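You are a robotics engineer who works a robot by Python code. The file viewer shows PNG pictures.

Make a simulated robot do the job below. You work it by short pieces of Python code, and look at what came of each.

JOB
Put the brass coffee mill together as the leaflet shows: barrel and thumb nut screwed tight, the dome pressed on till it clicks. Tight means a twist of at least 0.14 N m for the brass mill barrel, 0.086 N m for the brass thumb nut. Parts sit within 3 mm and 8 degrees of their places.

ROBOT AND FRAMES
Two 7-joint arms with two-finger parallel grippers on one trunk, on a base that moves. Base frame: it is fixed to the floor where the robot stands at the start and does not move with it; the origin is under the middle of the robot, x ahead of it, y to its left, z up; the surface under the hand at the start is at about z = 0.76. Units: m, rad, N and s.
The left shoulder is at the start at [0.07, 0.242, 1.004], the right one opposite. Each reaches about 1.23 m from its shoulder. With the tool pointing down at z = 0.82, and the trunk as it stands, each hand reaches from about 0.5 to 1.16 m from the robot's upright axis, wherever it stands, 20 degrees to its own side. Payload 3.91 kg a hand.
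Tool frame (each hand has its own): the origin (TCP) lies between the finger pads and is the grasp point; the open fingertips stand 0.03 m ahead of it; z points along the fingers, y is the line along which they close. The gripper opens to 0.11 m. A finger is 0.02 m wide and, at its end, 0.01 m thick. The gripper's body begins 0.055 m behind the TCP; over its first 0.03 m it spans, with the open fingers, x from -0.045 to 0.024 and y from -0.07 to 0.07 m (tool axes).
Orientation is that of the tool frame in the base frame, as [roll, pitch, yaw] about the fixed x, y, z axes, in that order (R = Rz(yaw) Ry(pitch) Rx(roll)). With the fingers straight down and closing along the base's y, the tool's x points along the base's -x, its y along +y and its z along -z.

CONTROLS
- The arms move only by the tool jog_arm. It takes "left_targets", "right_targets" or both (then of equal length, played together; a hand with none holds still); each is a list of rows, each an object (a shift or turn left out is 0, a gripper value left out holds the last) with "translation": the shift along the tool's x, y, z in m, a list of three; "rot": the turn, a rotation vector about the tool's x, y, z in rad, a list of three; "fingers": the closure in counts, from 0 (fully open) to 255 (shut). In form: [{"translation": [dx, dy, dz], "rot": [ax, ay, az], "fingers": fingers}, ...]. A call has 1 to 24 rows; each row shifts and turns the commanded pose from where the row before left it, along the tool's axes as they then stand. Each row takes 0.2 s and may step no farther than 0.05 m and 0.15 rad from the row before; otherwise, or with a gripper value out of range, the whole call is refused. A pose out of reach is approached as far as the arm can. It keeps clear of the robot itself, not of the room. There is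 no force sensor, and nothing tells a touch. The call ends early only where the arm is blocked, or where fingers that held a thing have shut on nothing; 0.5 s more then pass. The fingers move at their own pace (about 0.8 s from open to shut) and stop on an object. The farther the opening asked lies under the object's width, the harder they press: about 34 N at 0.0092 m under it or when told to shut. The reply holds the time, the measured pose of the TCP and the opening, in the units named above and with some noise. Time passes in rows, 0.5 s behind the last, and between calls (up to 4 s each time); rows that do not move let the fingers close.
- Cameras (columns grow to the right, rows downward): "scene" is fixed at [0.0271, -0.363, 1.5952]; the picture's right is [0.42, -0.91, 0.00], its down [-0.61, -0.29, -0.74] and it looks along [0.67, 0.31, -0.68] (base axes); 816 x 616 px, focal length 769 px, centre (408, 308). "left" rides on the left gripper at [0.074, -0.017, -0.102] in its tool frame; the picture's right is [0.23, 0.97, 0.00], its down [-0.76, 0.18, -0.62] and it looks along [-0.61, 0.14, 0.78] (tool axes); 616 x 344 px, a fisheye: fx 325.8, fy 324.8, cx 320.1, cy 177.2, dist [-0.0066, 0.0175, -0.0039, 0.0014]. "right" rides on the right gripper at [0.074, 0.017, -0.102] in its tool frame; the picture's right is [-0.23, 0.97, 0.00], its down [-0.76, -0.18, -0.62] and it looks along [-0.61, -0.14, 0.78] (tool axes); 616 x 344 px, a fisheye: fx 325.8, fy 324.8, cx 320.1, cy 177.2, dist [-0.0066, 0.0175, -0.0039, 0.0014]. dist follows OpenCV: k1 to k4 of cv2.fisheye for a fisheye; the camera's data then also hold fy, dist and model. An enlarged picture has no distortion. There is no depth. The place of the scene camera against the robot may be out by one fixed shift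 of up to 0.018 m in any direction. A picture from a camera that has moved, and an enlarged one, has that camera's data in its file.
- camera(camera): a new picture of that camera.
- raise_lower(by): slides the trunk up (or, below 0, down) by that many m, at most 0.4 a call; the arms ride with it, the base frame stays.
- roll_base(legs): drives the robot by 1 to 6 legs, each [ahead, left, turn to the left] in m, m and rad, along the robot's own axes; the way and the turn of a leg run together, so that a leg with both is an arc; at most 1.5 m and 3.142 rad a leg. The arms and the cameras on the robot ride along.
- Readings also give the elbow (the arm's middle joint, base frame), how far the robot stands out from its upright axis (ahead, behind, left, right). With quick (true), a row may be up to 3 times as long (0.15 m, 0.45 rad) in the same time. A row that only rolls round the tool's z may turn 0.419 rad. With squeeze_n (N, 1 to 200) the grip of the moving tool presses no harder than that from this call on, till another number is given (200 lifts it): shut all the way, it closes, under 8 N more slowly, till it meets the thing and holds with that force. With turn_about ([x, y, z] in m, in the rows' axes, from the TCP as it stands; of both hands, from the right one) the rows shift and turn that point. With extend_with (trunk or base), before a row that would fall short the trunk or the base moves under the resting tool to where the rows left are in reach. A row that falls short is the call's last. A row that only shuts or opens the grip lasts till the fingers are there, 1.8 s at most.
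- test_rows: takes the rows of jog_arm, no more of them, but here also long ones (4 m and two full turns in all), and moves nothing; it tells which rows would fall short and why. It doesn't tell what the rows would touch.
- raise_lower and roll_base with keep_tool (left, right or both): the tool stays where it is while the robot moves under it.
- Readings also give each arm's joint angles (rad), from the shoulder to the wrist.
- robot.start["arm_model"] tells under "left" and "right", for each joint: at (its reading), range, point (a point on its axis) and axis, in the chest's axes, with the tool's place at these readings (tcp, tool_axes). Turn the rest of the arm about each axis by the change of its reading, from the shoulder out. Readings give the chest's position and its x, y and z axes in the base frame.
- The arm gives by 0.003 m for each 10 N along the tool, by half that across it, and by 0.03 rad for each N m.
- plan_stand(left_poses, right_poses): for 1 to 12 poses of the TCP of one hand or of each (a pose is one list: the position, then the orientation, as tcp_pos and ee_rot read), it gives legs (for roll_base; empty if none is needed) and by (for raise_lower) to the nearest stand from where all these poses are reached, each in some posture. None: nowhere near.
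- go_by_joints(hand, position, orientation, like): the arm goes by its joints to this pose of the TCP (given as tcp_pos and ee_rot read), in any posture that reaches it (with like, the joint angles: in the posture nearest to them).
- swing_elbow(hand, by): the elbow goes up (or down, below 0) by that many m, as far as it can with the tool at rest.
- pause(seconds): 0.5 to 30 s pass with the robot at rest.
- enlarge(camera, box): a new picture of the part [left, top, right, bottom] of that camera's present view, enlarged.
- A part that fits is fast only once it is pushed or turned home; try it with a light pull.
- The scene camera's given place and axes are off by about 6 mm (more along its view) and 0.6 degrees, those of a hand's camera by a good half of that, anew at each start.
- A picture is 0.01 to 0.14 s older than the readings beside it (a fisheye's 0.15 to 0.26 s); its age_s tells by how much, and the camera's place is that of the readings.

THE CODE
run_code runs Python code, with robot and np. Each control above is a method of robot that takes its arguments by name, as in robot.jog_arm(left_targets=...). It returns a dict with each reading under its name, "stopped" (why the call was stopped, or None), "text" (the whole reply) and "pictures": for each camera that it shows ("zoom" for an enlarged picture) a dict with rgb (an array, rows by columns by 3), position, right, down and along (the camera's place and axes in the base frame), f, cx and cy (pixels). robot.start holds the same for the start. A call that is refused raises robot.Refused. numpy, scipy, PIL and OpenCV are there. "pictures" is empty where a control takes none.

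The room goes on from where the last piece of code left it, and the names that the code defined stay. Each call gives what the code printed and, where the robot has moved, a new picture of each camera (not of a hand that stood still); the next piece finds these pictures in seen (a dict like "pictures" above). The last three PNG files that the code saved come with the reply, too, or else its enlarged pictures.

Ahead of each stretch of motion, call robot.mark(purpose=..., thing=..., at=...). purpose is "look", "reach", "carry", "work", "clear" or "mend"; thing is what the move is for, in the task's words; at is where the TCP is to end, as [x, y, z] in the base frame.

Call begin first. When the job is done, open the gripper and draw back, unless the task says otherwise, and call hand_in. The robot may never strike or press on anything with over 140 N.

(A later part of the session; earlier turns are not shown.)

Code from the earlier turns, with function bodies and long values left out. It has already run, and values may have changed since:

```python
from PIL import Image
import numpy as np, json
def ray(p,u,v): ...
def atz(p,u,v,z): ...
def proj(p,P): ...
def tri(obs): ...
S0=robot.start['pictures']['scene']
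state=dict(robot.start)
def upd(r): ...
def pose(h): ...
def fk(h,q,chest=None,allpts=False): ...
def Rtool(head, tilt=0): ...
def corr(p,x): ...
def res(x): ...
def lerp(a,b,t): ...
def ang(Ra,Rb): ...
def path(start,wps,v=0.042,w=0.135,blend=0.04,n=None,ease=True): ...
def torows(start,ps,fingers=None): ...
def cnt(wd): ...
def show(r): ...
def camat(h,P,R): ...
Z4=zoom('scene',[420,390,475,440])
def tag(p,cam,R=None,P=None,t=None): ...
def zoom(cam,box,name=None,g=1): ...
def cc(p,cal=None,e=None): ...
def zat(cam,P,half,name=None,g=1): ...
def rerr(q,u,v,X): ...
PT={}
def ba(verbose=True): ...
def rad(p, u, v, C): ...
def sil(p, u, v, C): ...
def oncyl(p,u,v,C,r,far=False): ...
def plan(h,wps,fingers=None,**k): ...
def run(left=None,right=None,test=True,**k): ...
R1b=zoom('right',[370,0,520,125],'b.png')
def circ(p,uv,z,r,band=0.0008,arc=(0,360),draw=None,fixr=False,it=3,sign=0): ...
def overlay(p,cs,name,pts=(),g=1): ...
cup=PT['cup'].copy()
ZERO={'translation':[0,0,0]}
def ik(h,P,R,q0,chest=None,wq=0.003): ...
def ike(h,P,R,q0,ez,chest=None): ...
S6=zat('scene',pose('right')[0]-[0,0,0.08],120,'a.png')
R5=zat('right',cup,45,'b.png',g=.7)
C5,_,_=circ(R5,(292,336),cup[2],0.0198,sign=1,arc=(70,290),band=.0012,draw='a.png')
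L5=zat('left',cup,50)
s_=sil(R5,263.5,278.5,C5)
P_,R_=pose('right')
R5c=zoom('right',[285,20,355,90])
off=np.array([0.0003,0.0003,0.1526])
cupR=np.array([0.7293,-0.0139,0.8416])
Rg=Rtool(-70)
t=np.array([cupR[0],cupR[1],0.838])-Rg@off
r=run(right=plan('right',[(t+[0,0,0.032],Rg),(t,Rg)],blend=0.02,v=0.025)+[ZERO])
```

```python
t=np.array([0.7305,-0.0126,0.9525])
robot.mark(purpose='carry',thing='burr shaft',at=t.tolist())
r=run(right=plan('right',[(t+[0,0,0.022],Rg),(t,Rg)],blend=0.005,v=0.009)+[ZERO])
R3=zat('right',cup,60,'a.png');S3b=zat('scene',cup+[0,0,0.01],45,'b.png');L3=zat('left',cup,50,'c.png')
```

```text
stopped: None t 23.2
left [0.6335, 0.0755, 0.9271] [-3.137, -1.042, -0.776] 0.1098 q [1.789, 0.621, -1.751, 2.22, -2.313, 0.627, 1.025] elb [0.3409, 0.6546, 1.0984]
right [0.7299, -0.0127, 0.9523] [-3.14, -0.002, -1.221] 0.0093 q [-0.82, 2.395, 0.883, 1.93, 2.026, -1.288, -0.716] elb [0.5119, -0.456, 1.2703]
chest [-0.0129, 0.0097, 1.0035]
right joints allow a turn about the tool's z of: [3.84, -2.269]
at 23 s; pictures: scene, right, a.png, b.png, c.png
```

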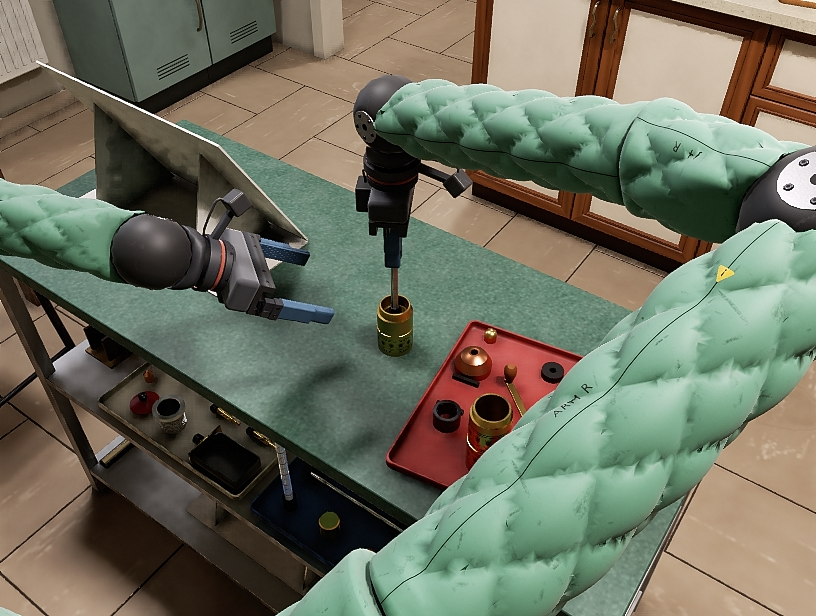

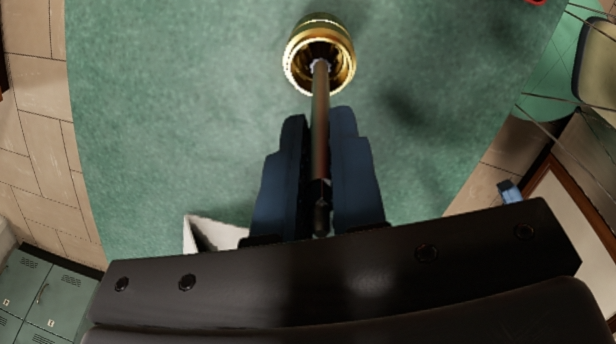

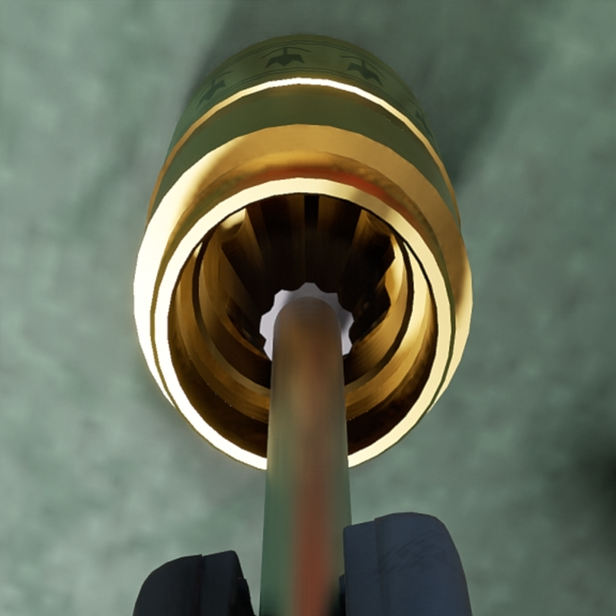

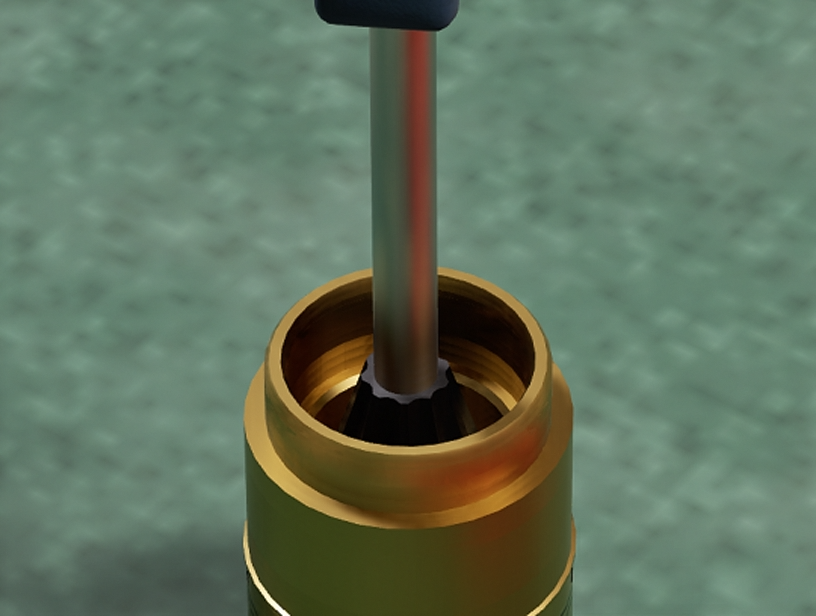

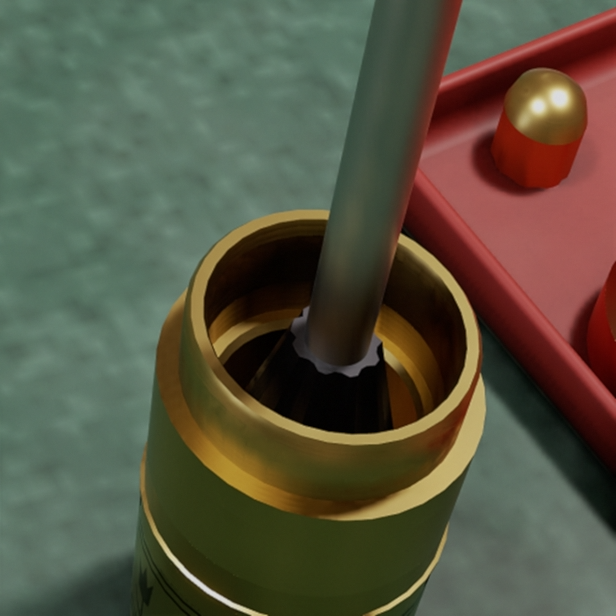

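```python
def nudge(h,d,n=1,rot=(0,0,0)):
    R=pose(h)[1];return [{'translation':[float(x) for x in R.T@np.array(d)/n],'rot':[float(x) for x in R.T@np.array(rot)/n]} for _ in range(n)]
robot.mark(purpose='work',thing='burr shaft',at=[0.7305,-0.013,0.9495])
r=run(right=nudge('right',[0.0007,-0.0003,-0.003],2),test=False)
S3c=zat('scene',cup+[0,0,0.01],45,'b.png');L3c=zat('left',cup,50,'c.png')
```

```text
stopped: None t 23.9
left [0.6333, 0.0755, 0.9272] [-3.137, -1.042, -0.778] 0.1098 q [1.789, 0.621, -1.751, 2.22, -2.313, 0.625, 1.025] elb [0.3401, 0.6576, 1.0975]
right [0.731, -0.0131, 0.9515] [-3.14, -0.002, -1.223] 0.0093 q [-0.824, 2.396, 0.883, 1.929, 2.025, -1.286, -0.717] elb [0.5146, -0.4558, 1.2703]
chest [-0.0134, 0.0097, 1.0036]
right joints allow a turn about the tool's z of: [3.84, -2.269]
at 24 s; pictures: scene, b.png, c.png
```

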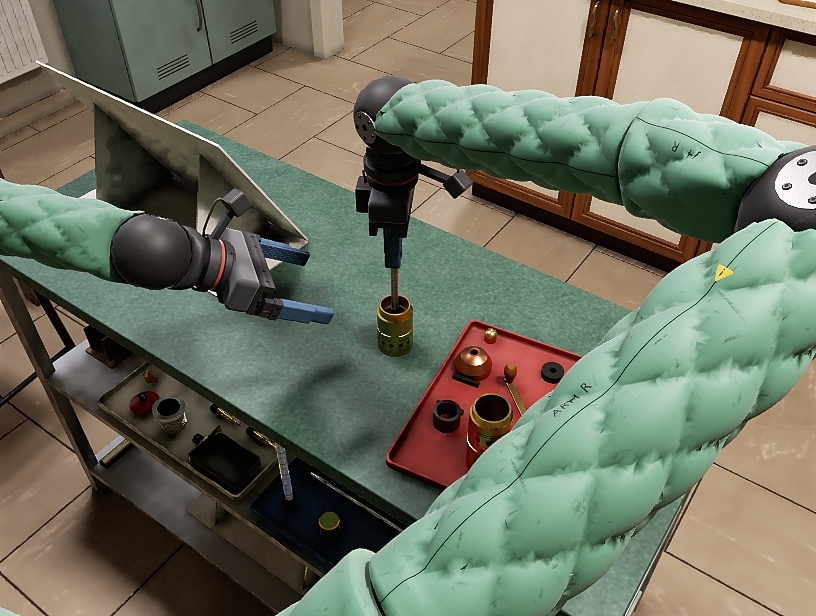

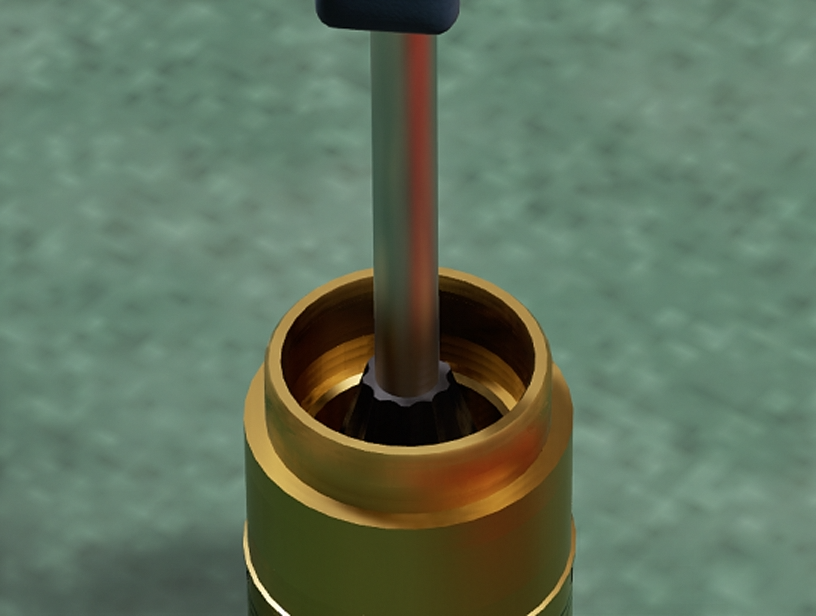

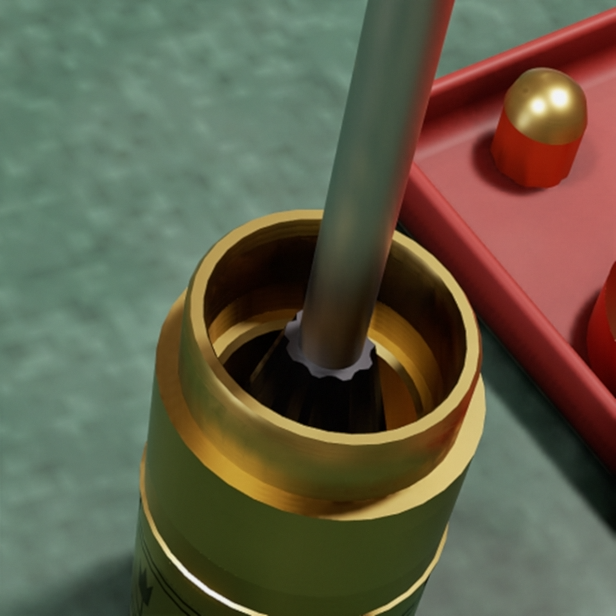

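```python
cupT=np.array([0.731,-0.0131])  # right TCP when on the cup's axis
ring=PT['ring'].copy();bar=PT['barrel'].copy()
def hv(a): return np.array([np.cos(np.radians(a)),np.sin(np.radians(a)),0])
P_,R_=pose('right')
robot.mark(purpose='clear',thing='burr shaft',at=(P_+[0,0,0.095]).tolist())
r=run(right=[{'fingers':cnt(0.045)}]+plan('right',[(P_+[0,0,0.097],R_)]))
S7=zat('scene',[cup[0],cup[1],0.91],100,'a.png');R7=zat('right',[cup[0],cup[1],0.95],60,'b.png')
```

```text
stopped: None t 25.8
left [0.6338, 0.0755, 0.9268] [-3.137, -1.042, -0.776] 0.1098 q [1.787, 0.621, -1.751, 2.218, -2.313, 0.625, 1.025] elb [0.3401, 0.6576, 1.0975]
right [0.7313, -0.0127, 1.0465] [3.141, -0.001, -1.223] 0.0443 q [-0.74, 2.402, 0.941, 1.862, 2.121, -1.414, -0.761] elb [0.4934, -0.4571, 1.3006]
chest [-0.0131, 0.0096, 1.004]
right joints allow a turn about the tool's z of: [3.84, -2.269]
at 26 s; pictures: scene, right, a.png, b.png
```

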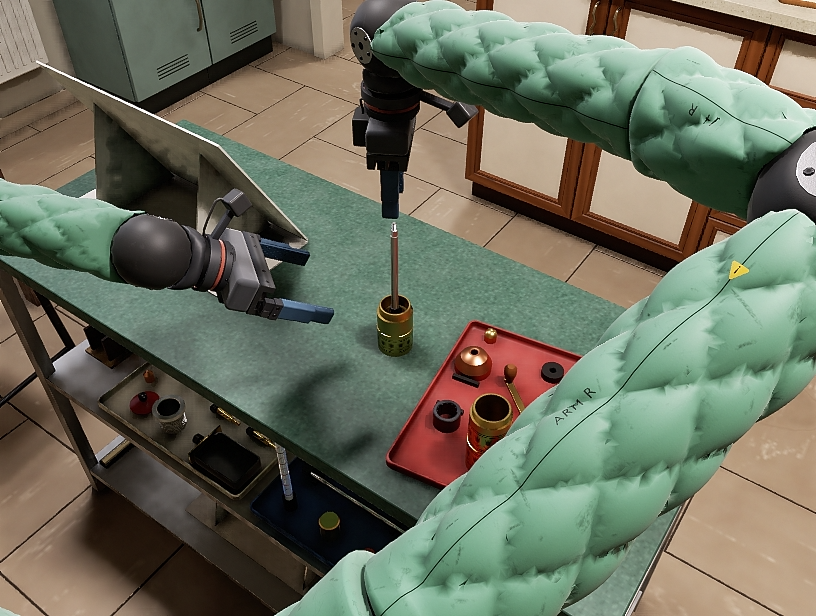

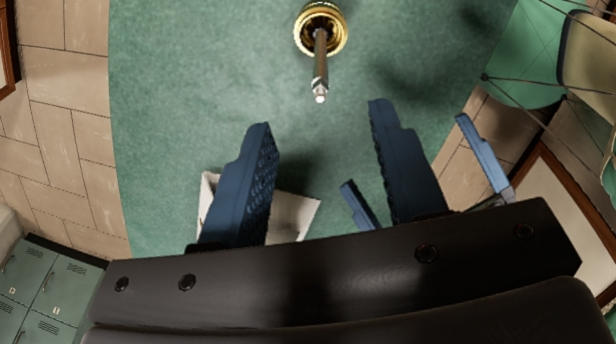

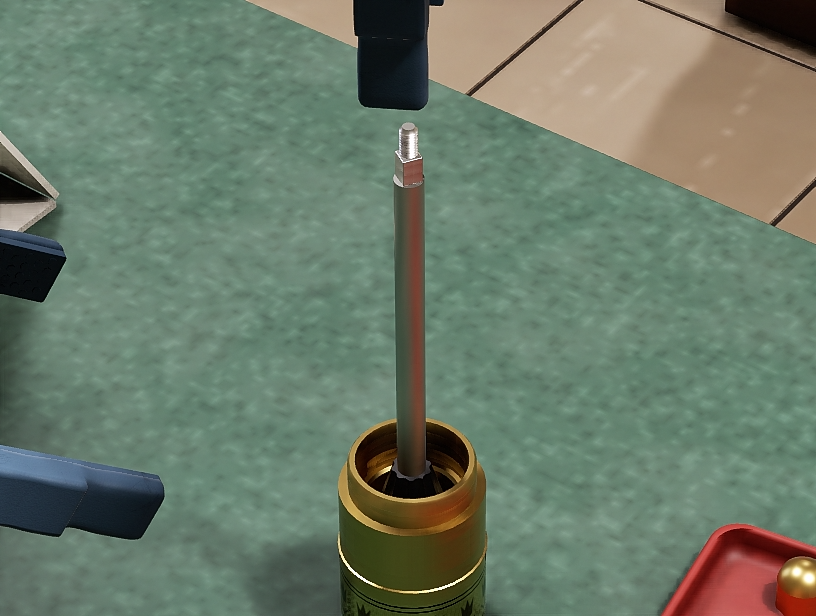

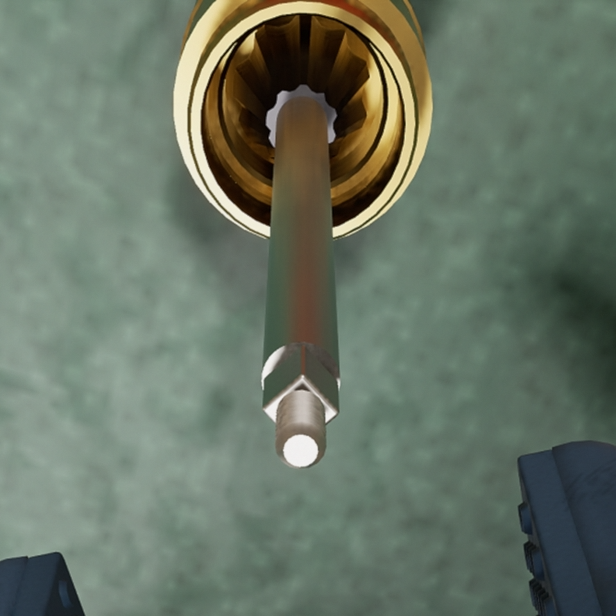

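```python
print('tip',sil(S7,408.5,127,cup),atz(cc(R7),301,451,0.9856))
Rl=Rtool(-55,60);gL=ring-0.018*hv(-55)+[0.001,-0.0015,0.0137]
preL=gL-0.04*Rl[:,2]+[0,0,0.008]
preR=np.array([bar[0],bar[1],0.975])
robot.mark(purpose='reach',thing='ring burr',at=gL.tolist())
Rr=plan('right',[(preR+[0.04,0.05,0.07],Rtool(0)),(preR,Rtool(35))],fingers={2:cnt(0.08)},w=0.145)
Lr=plan('left',[(preL,Rl)],fingers={0:cnt(0.058)},n=len(Rr)-2)
r=run(Lr,Rr+[ZERO])
L8=zat('left',ring,60,'a.png',g=.7);R8=zat('right',bar,70,'b.png');S8=zat('scene',ring,70,'c.png',g=.8)
```

```text
tip [0.0003 0.9854] [ 0.7316 -0.0141  0.9856]
stopped: None t 29.4
left [0.5979, -0.0973, 0.8329] [3.141, -1.047, -0.957] 0.0575 q [1.573, 0.319, -1.728, 2.142, -2.546, 0.684, 1.086] elb [0.4498, 0.5312, 1.0011]
right [0.5915, -0.2145, 0.9747] [3.137, -0.004, 0.609] 0.0793 q [-0.712, 1.841, 1.005, 2.293, 1.89, -1.632, -2.538] elb [0.3726, -0.6644, 1.1237]
chest [-0.0125, 0.0077, 1.0039]
left joints allow a turn about the tool's z of: [4.538, -3.142]
right joints allow a turn about the tool's z of: [5.585, -0.349]
at 29 s; pictures: scene, right, left, a.png, b.png, c.png
```

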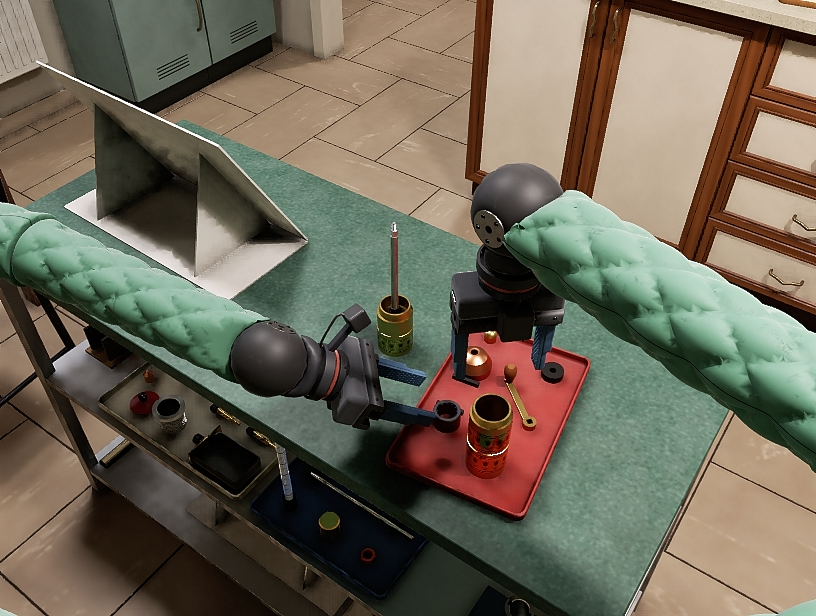

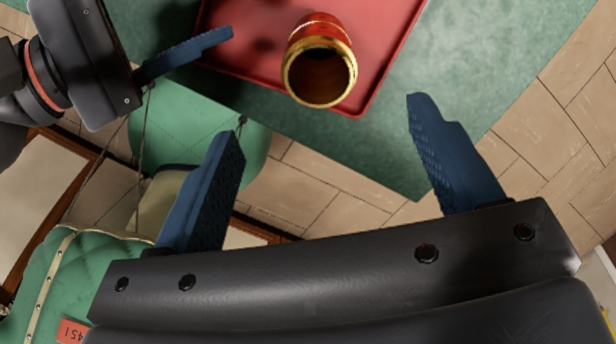

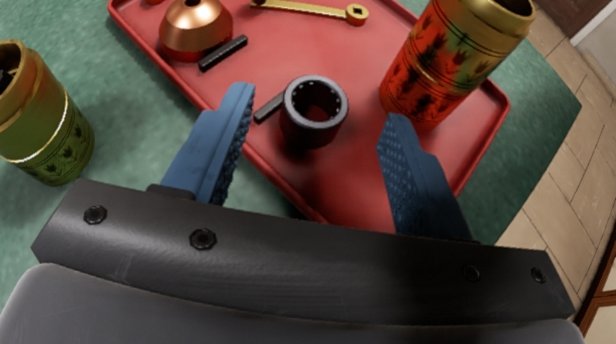

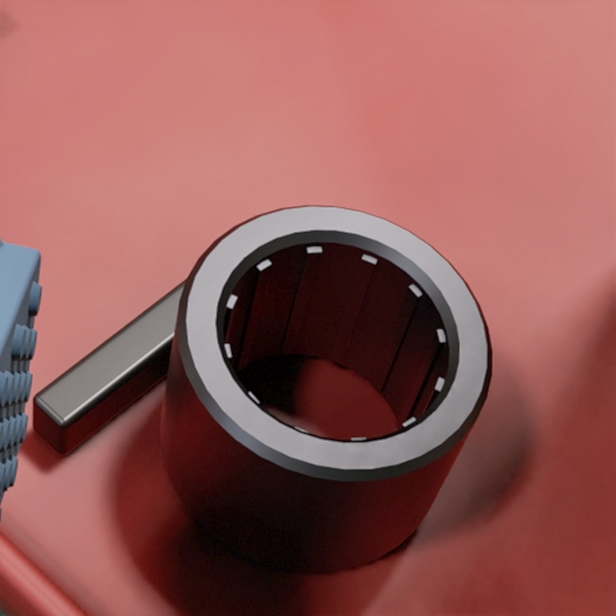

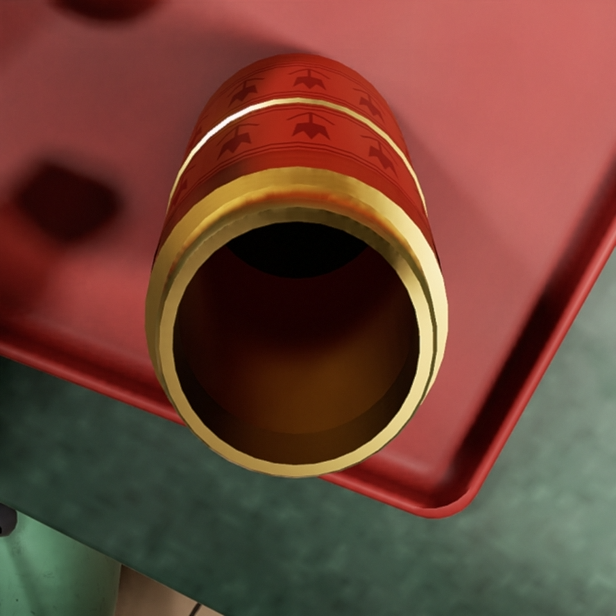

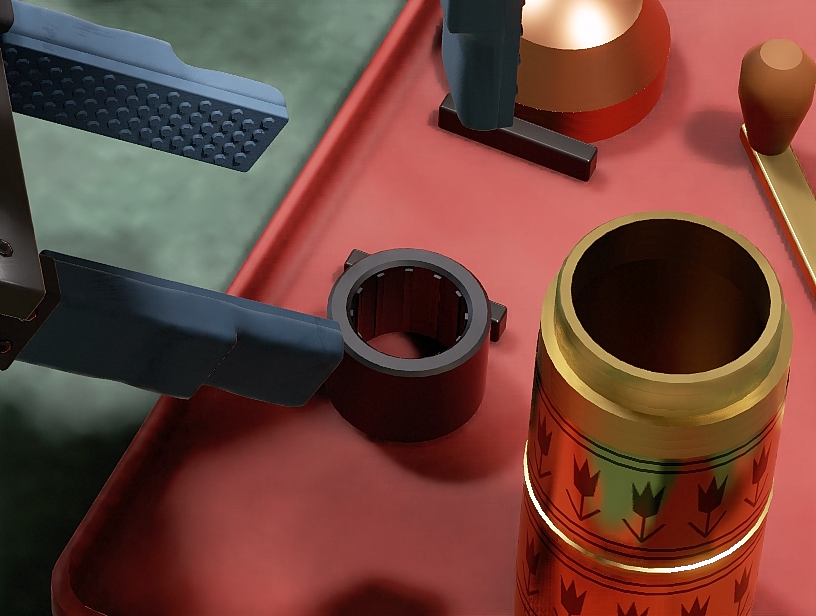

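```python
ringL,_,_=circ(L8,(337,338),ring[2],0.0142,sign=1,arc=(60,300),draw='a.png')
barR,_,_=circ(R8,(297,340),bar[2],0.0202,sign=1,band=.002,draw='b.png')
P_,R_=pose('left');w_=state['left_width']/2+0.0008
for sx,uv in((1,(289,120)),(-1,(246,172))):
    X=P_+R_@[sx*.0097,-w_,.0297];print(rerr(cc(S8),*uv,X)[0],proj(cc(S8),X))
print(ring,bar)
```

```text
circ [ 0.6288 -0.1428  0.7893] r 0.0144 px [339.6 334. ] med 0.02 mm
 circ [ 0.5902 -0.2138  0.8734] r 0.0203 px [296.2 350.8] med 0.01 mm
[0.0011 0.0009] [[283.9631 115.9921]]
[0.0011 0.0004] [[240.8554 169.9482]]
[ 0.629  -0.1422  0.7893] [ 0.5923 -0.2135  0.8734]
at 29 s; pictures: a.png, b.png
```

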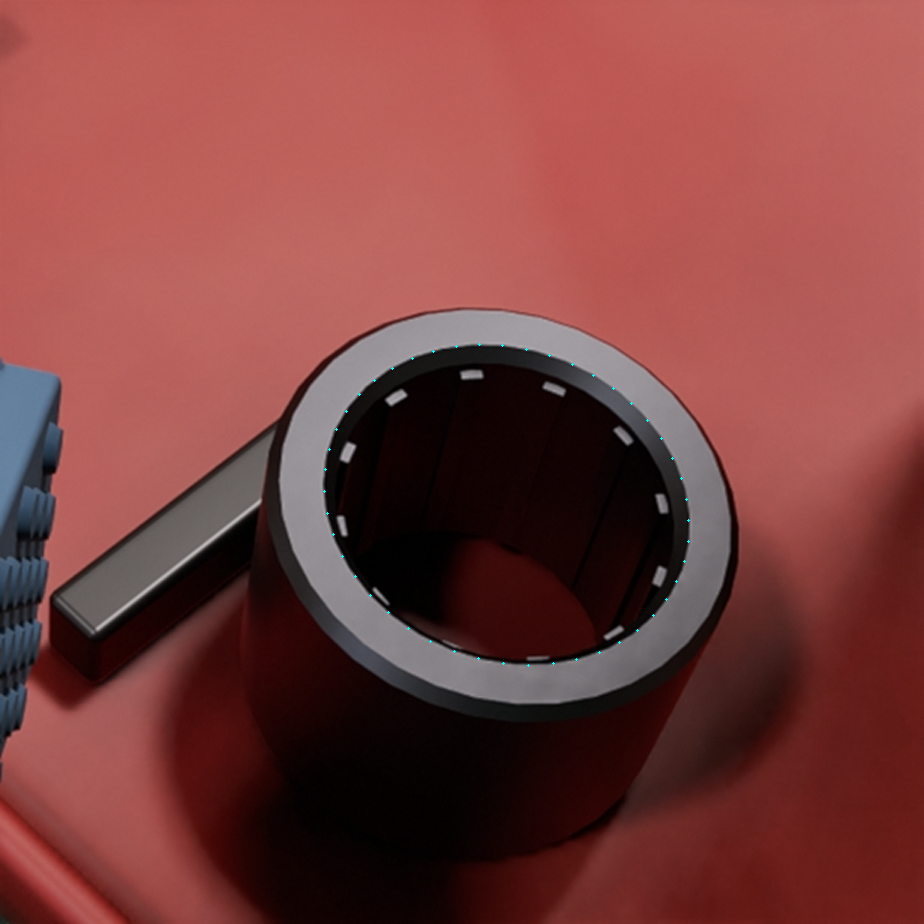

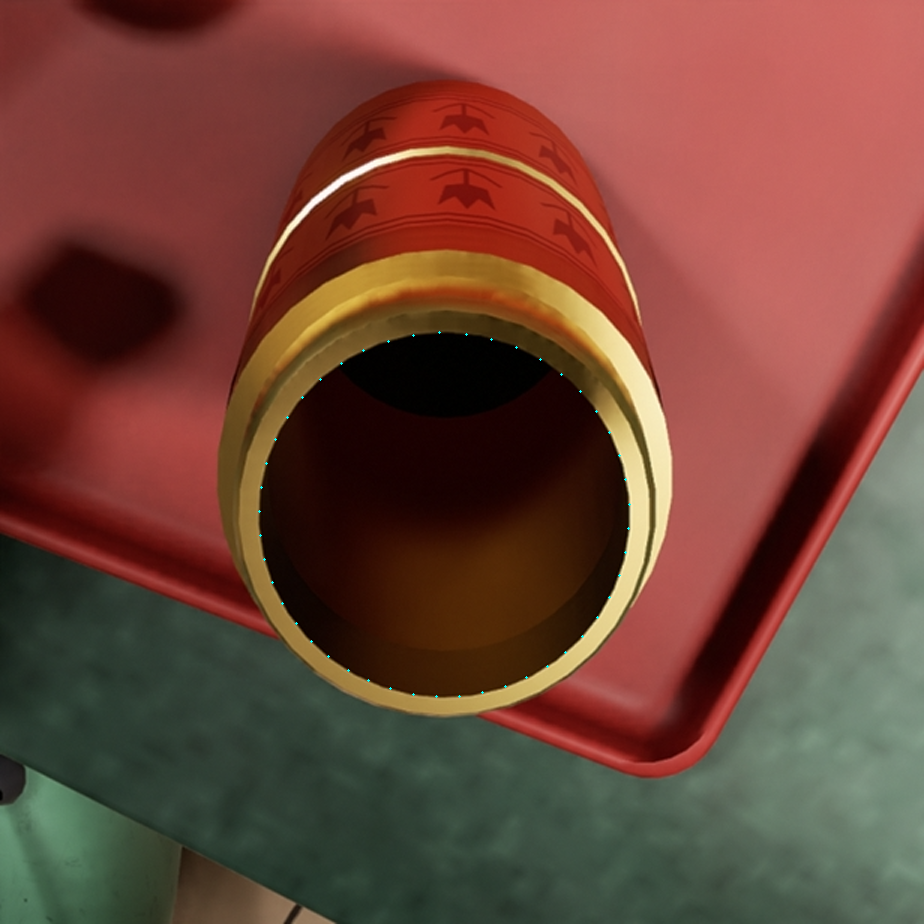

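```python
gL=ringL-0.0175*hv(-55)+[0,0,0.0127]
robot.mark(purpose='reach',thing='ring burr',at=gL.tolist())
r=run(left=plan('left',[(gL,Rl)],n=4)+[{'fingers':255},ZERO])
L9=zat('left',ring,60,'a.png',g=.7);S9=zat('scene',ring,50,'c.png',g=.7)
```

```text
stopped: None t 31.7
left [0.6189, -0.1298, 0.8002] [3.139, -1.051, -0.962] 0.0371 q [1.525, 0.253, -1.742, 2.053, -2.587, 0.658, 1.079] elb [0.4642, 0.4995, 0.9734]
right [0.5913, -0.214, 0.9744] [3.137, -0.005, 0.606] 0.0793 q [-0.74, 1.838, 1.035, 2.293, 1.888, -1.639, -2.532] elb [0.3783, -0.6655, 1.1199]
chest [-0.0125, 0.0075, 1.0041]
left joints allow a turn about the tool's z of: [4.538, -3.142]
at 32 s; pictures: scene, left, a.png, c.png
```

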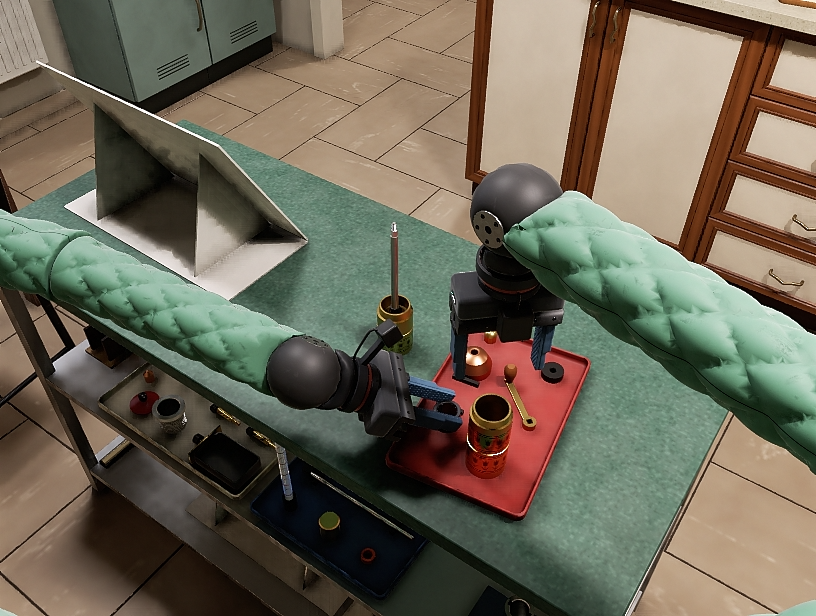

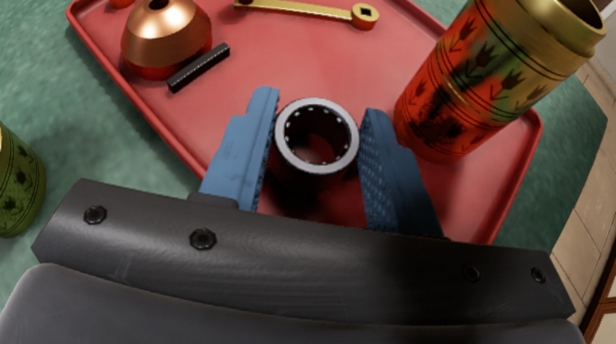

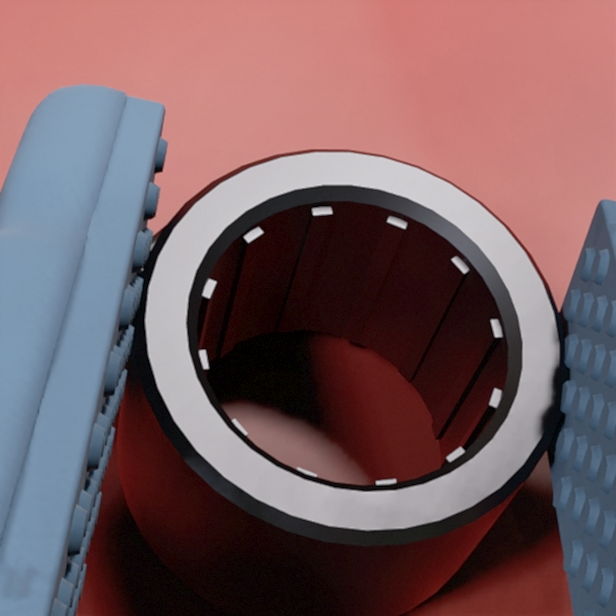

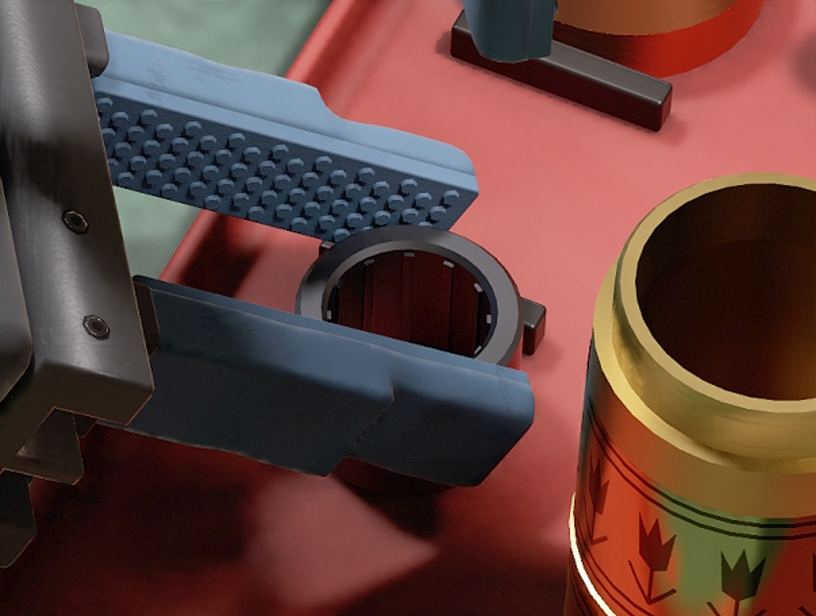

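```python
C9,_,_=circ(L9,(355,340),ring[2],0.0144,sign=1,arc=(60,300))
P_,R_=pose('left');offL=R_.T@(C9-P_);upL=R_.T@[0,0,1.];print(offL)
Rl=R_.copy()
def tcpL(c): return np.array(c)-Rl@offL
robot.mark(purpose='carry',thing='ring burr',at=tcpL([cup[0],cup[1],0.855]).tolist())
r=run(left=plan('left',[(tcpL([C9[0],C9[1],0.83]),Rl),(tcpL([0.64,-0.06,1.045]),Rl),(tcpL([0.732,-0.0145,1.045]),Rl),(tcpL([0.732,-0.0145,1.02]),Rl)],blend=[.02,.045,.015])+[ZERO])
L10=zoom('left',[255,45,385,185],'a.png',g=.7);S10=zat('scene',[cup[0],cup[1],1.0],55,'c.png',g=.8)
```

```text
circ [ 0.6294 -0.144   0.7893] r 0.0146 px [358.1 332.9] med 0.02 mm
[-0.0007 -0.0005  0.0207]
stopped: stopped in row 4 (left hand): the held thing left the tool; the commanded pose is now the measured one t 33.1
left [0.6242, -0.0988, 0.9212] [3.135, -1.05, -0.959] 0.0004 q [1.752, 0.314, -1.709, 2.096, -2.33, 0.609, 1.044] elb [0.4452, 0.5288, 1.0971]
right [0.5918, -0.2142, 0.9742] [3.138, -0.005, 0.606] 0.0793 q [-0.74, 1.838, 1.037, 2.293, 1.888, -1.641, -2.534] elb [0.3766, -0.6684, 1.1211]
chest [-0.0121, 0.0075, 1.0038]
left joints allow a turn about the tool's z of: [4.887, -2.967]
stopped in row 4 (left hand): the held thing left the tool; the commanded pose is now the measured one
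at 33 s; pictures: scene, left, a.png, c.png
```

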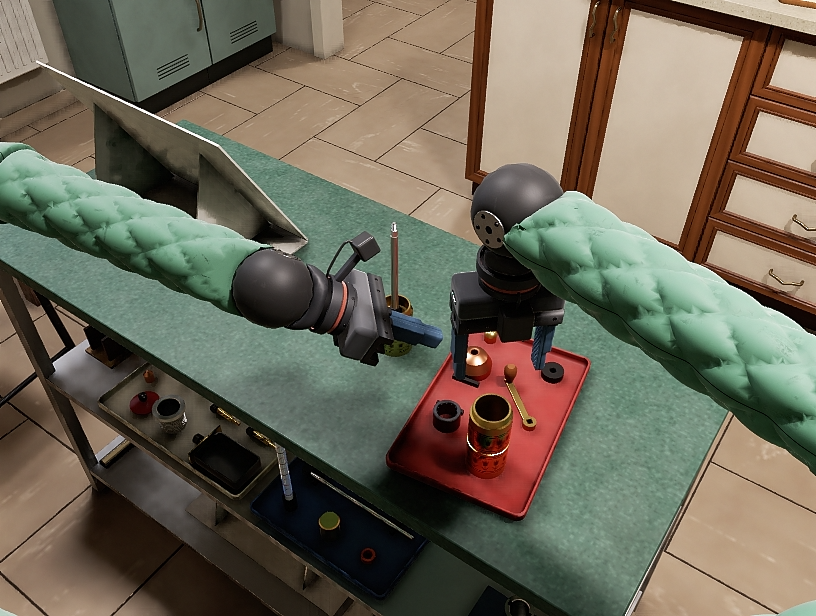

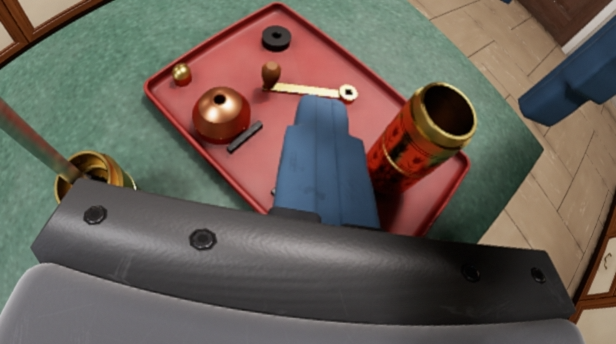

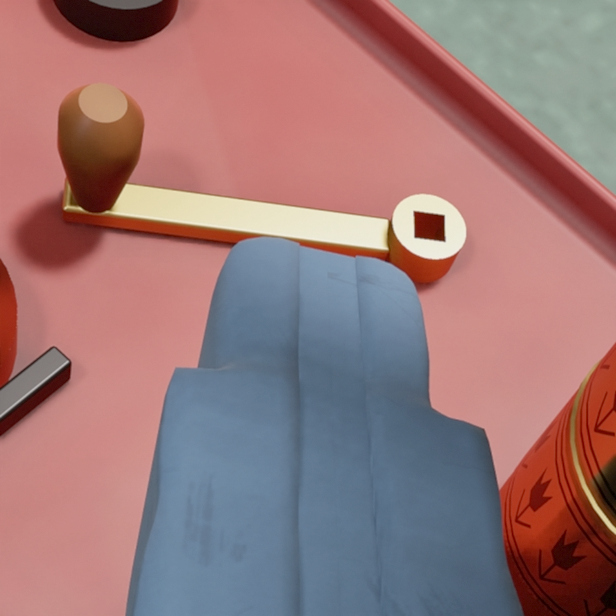

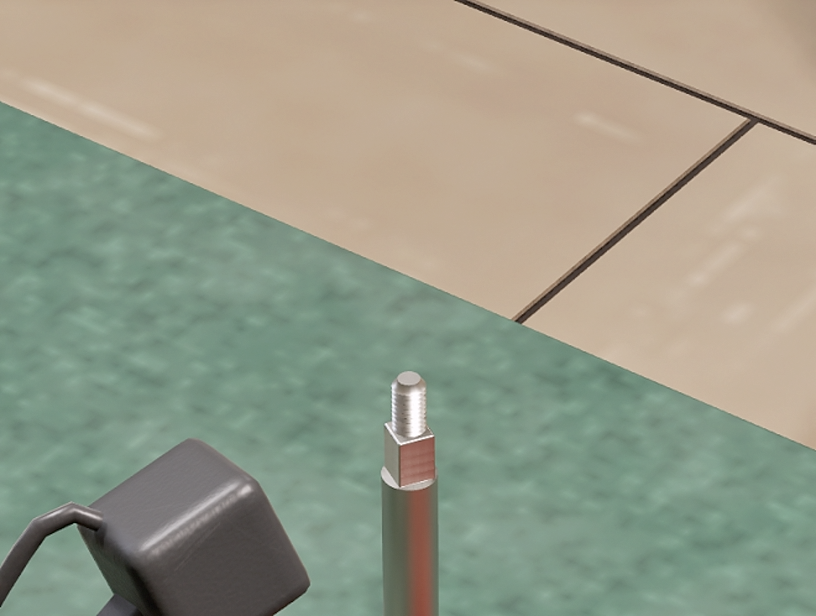

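```python
Z4b=zoom('scene',[420,390,475,440],'a.png',g=.55)
for p in(Z4,S9,Z4b): circ(p,ring,ring[2],0.0144,sign=1,arc=(80,280),band=.001)
Image.fromarray((255*(L9['rgb']/255.)**0.4).astype('uint8')).save('b.png')
```

```text
circ [ 0.6292 -0.1424  0.7893] r 0.0144 px [405.3 248.5] med 0.02 mm
 circ [ 0.6292 -0.1422  0.7893] r 0.0144 px [409.4 308.9] med 0.06 mm
 circ [ 0.6292 -0.1424  0.7893] r 0.0144 px [405.2 248.4] med 0.03 mm
at 33 s; pictures: a.png, b.png
```

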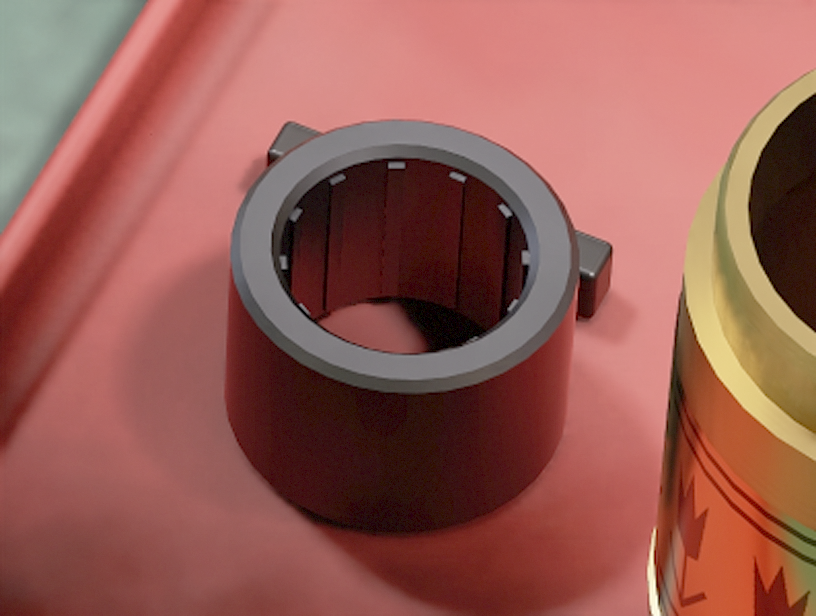

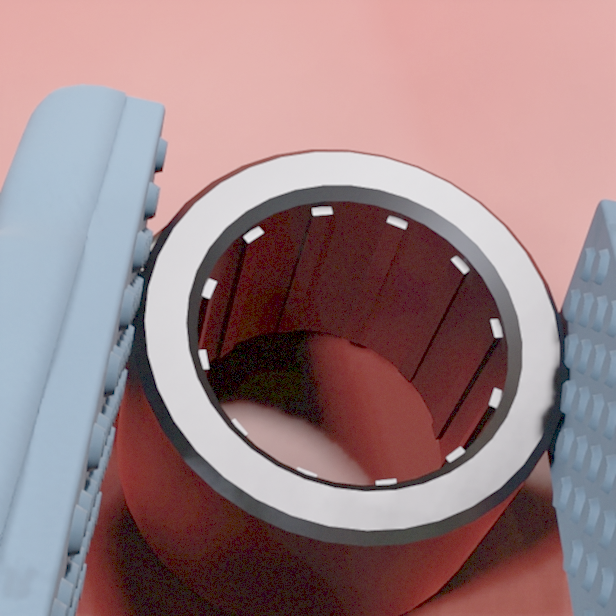

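```python
print(tri([(cc(Z4),611,243),(cc(R1b),319,202)]),tri([(cc(Z4),596,275),(cc(R1b),337,190)]),tri([(cc(Z4),288,122),(cc(R1b),374,300),(cc(L8),35,398)]),tri([(cc(Z4),268,152),(cc(R1b),390,287),(cc(L8),62,426)]))
a=S0['rgb'].astype(int);b=seen['scene']['rgb'].astype(int)
Image.fromarray(np.clip(abs(a-b)*4,0,255).astype('uint8')[270:540,360:620]).resize((780,810)).save('a.png')
Rz=zoom('right',[200,0,360,100],'b.png',g=.7)
```

```text
(array([ 0.6538, -0.1571,  0.7708]), [0.0001, 0.0001]) (array([ 0.6484, -0.1573,  0.7717]), [0.0002, 0.0002]) (array([ 0.6536, -0.1182,  0.7713]), [0.0001, 0.0003, 0.0003]) (array([ 0.6484, -0.1182,  0.7714]), [0.0003, 0.0003, 0.0001])
at 33 s; pictures: a.png, b.png
```

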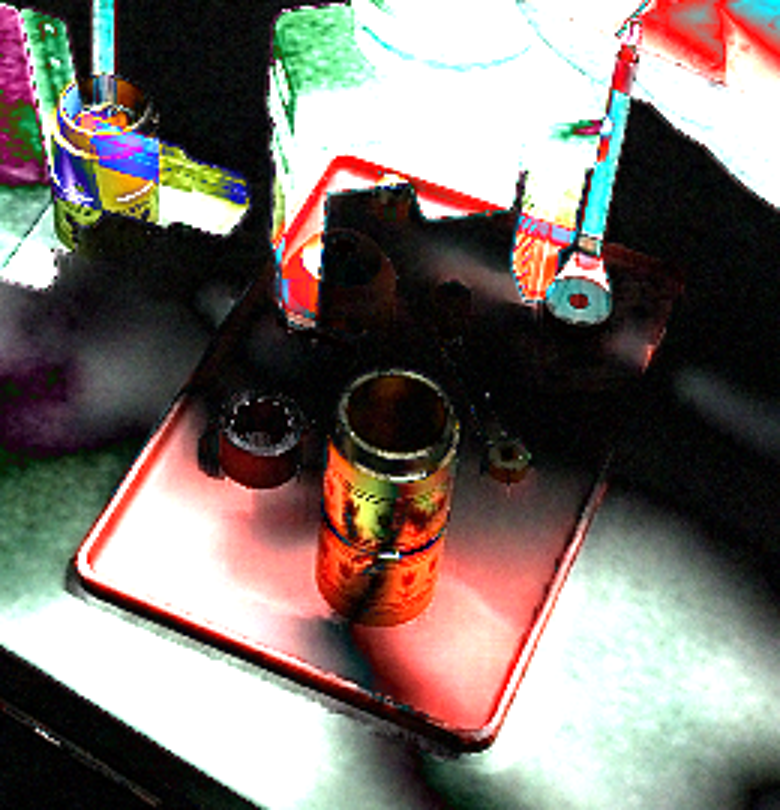

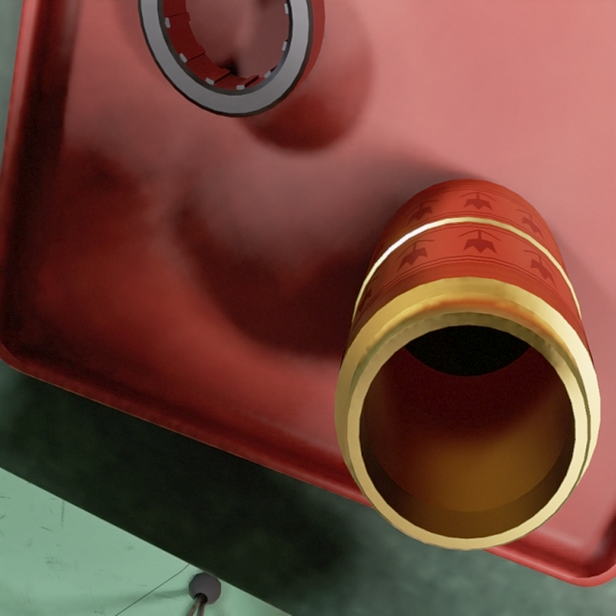

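```python
Rl=Rtool(-55,60);ringL=np.array([0.629,-0.1432,0.7893])
gL=ringL-0.015*hv(-55)+[0,0,0.0115]
robot.mark(purpose='mend',thing='ring burr',at=gL.tolist())
r=run(left=plan('left',[(gL-0.03*Rl[:,2]+[0,0,0.02],Rl),(gL+[0,0,0.003],Rl)],fingers={0:cnt(0.056)},n=8,blend=0.02)+[ZERO])
L9=zat('left',ring,60,'a.png',g=.7);S9=zat('scene',ring,50,'c.png',g=.7);print(gL)
C9,_,_=circ(L9,ringL,ring[2],0.0144,sign=1,arc=(60,300),band=.002)
```

```text
stopped: None t 35.1
left [0.6187, -0.1319, 0.8027] [-3.135, -1.046, -0.961] 0.0559 q [1.538, 0.246, -1.747, 2.054, -2.588, 0.668, 1.096] elb [0.4682, 0.4956, 0.98]
right [0.5925, -0.2132, 0.9738] [3.138, -0.006, 0.608] 0.0793 q [-0.749, 1.836, 1.045, 2.293, 1.887, -1.642, -2.531] elb [0.3751, -0.6633, 1.12]
chest [-0.0123, 0.0074, 1.0041]
left joints allow a turn about the tool's z of: [4.538, -3.142]
[ 0.6204 -0.1309  0.8008]
 circ [ 0.6288 -0.1434  0.7893] r 0.0144 px [361.9 328. ] med 0.00 mm
at 35 s; pictures: scene, left, a.png, c.png
```

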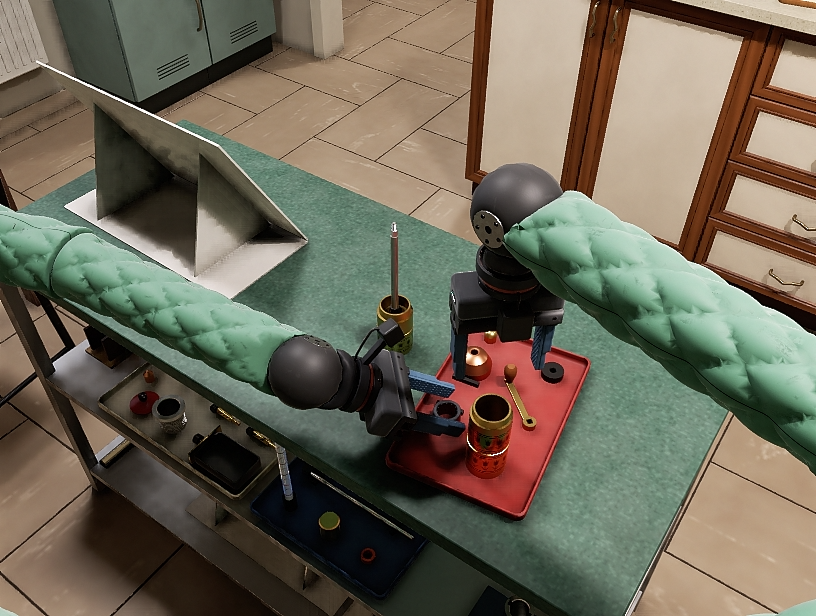

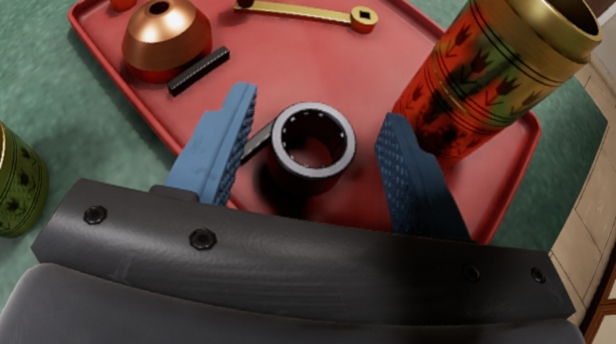

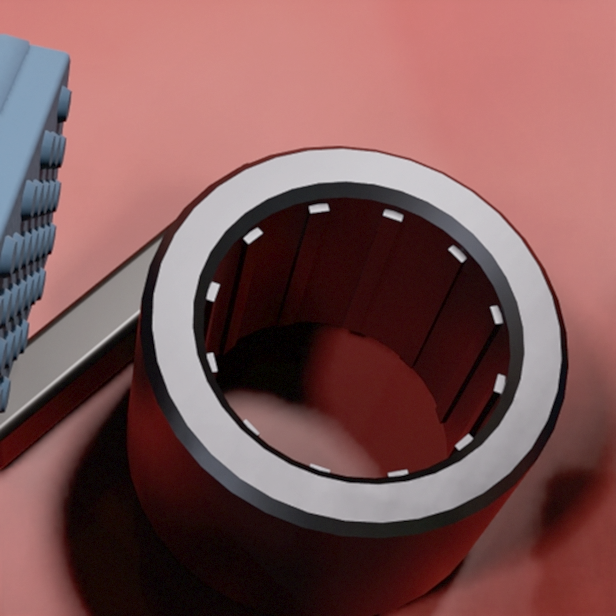

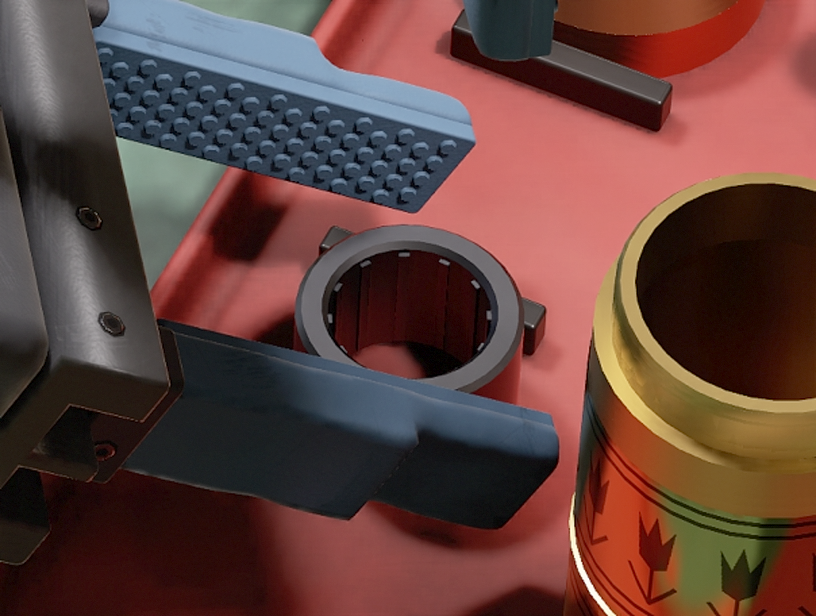

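```python
gL=C9-0.015*hv(-55)+[0,0,0.0092]
r=run(left=plan('left',[(gL,Rl)],n=1)+[{'fingers':255},ZERO])
L9=zat('left',ring,60);C9b,_,_=circ(L9,C9,ring[2],0.0144,sign=1,arc=(60,300),band=.002)
P_,R_=pose('left');offL=R_.T@(C9b-P_);print(offL)
r=run(left=nudge('left',[0,0,0.008],3),test=False)
L9c=zat('left',ring,60,'a.png',g=.7);S9c=zat('scene',ring,50,'c.png',g=.7)
```

```text
stopped: None t 36.6
left [0.6215, -0.1303, 0.7992] [3.135, -1.049, -0.96] 0.0363 q [1.529, 0.25, -1.747, 2.049, -2.588, 0.654, 1.087] elb [0.4706, 0.4966, 0.9796]
right [0.5925, -0.2133, 0.9737] [3.137, -0.005, 0.605] 0.0793 q [-0.749, 1.836, 1.045, 2.293, 1.887, -1.642, -2.532] elb [0.3745, -0.6649, 1.1204]
chest [-0.0124, 0.0074, 1.0041]
left joints allow a turn about the tool's z of: [4.538, -3.142]
 circ [ 0.6289 -0.1434  0.7893] r 0.0146 px [336.5 326.5] med 0.00 mm
[-0.0011  0.0013  0.0179]
stopped: None t 37.6
left [0.6211, -0.1295, 0.8075] [3.135, -1.047, -0.958] 0.0363 q [1.541, 0.251, -1.74, 2.053, -2.571, 0.658, 1.082] elb [0.4668, 0.5002, 0.9863]
right [0.5924, -0.2133, 0.9738] [3.137, -0.005, 0.605] 0.0793 q [-0.747, 1.836, 1.045, 2.293, 1.887, -1.642, -2.532] elb [0.3745, -0.6649, 1.1204]
chest [-0.0123, 0.0074, 1.0041]
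left joints allow a turn about the tool's z of: [4.538, -3.142]
at 38 s; pictures: scene, left, a.png, c.png
```

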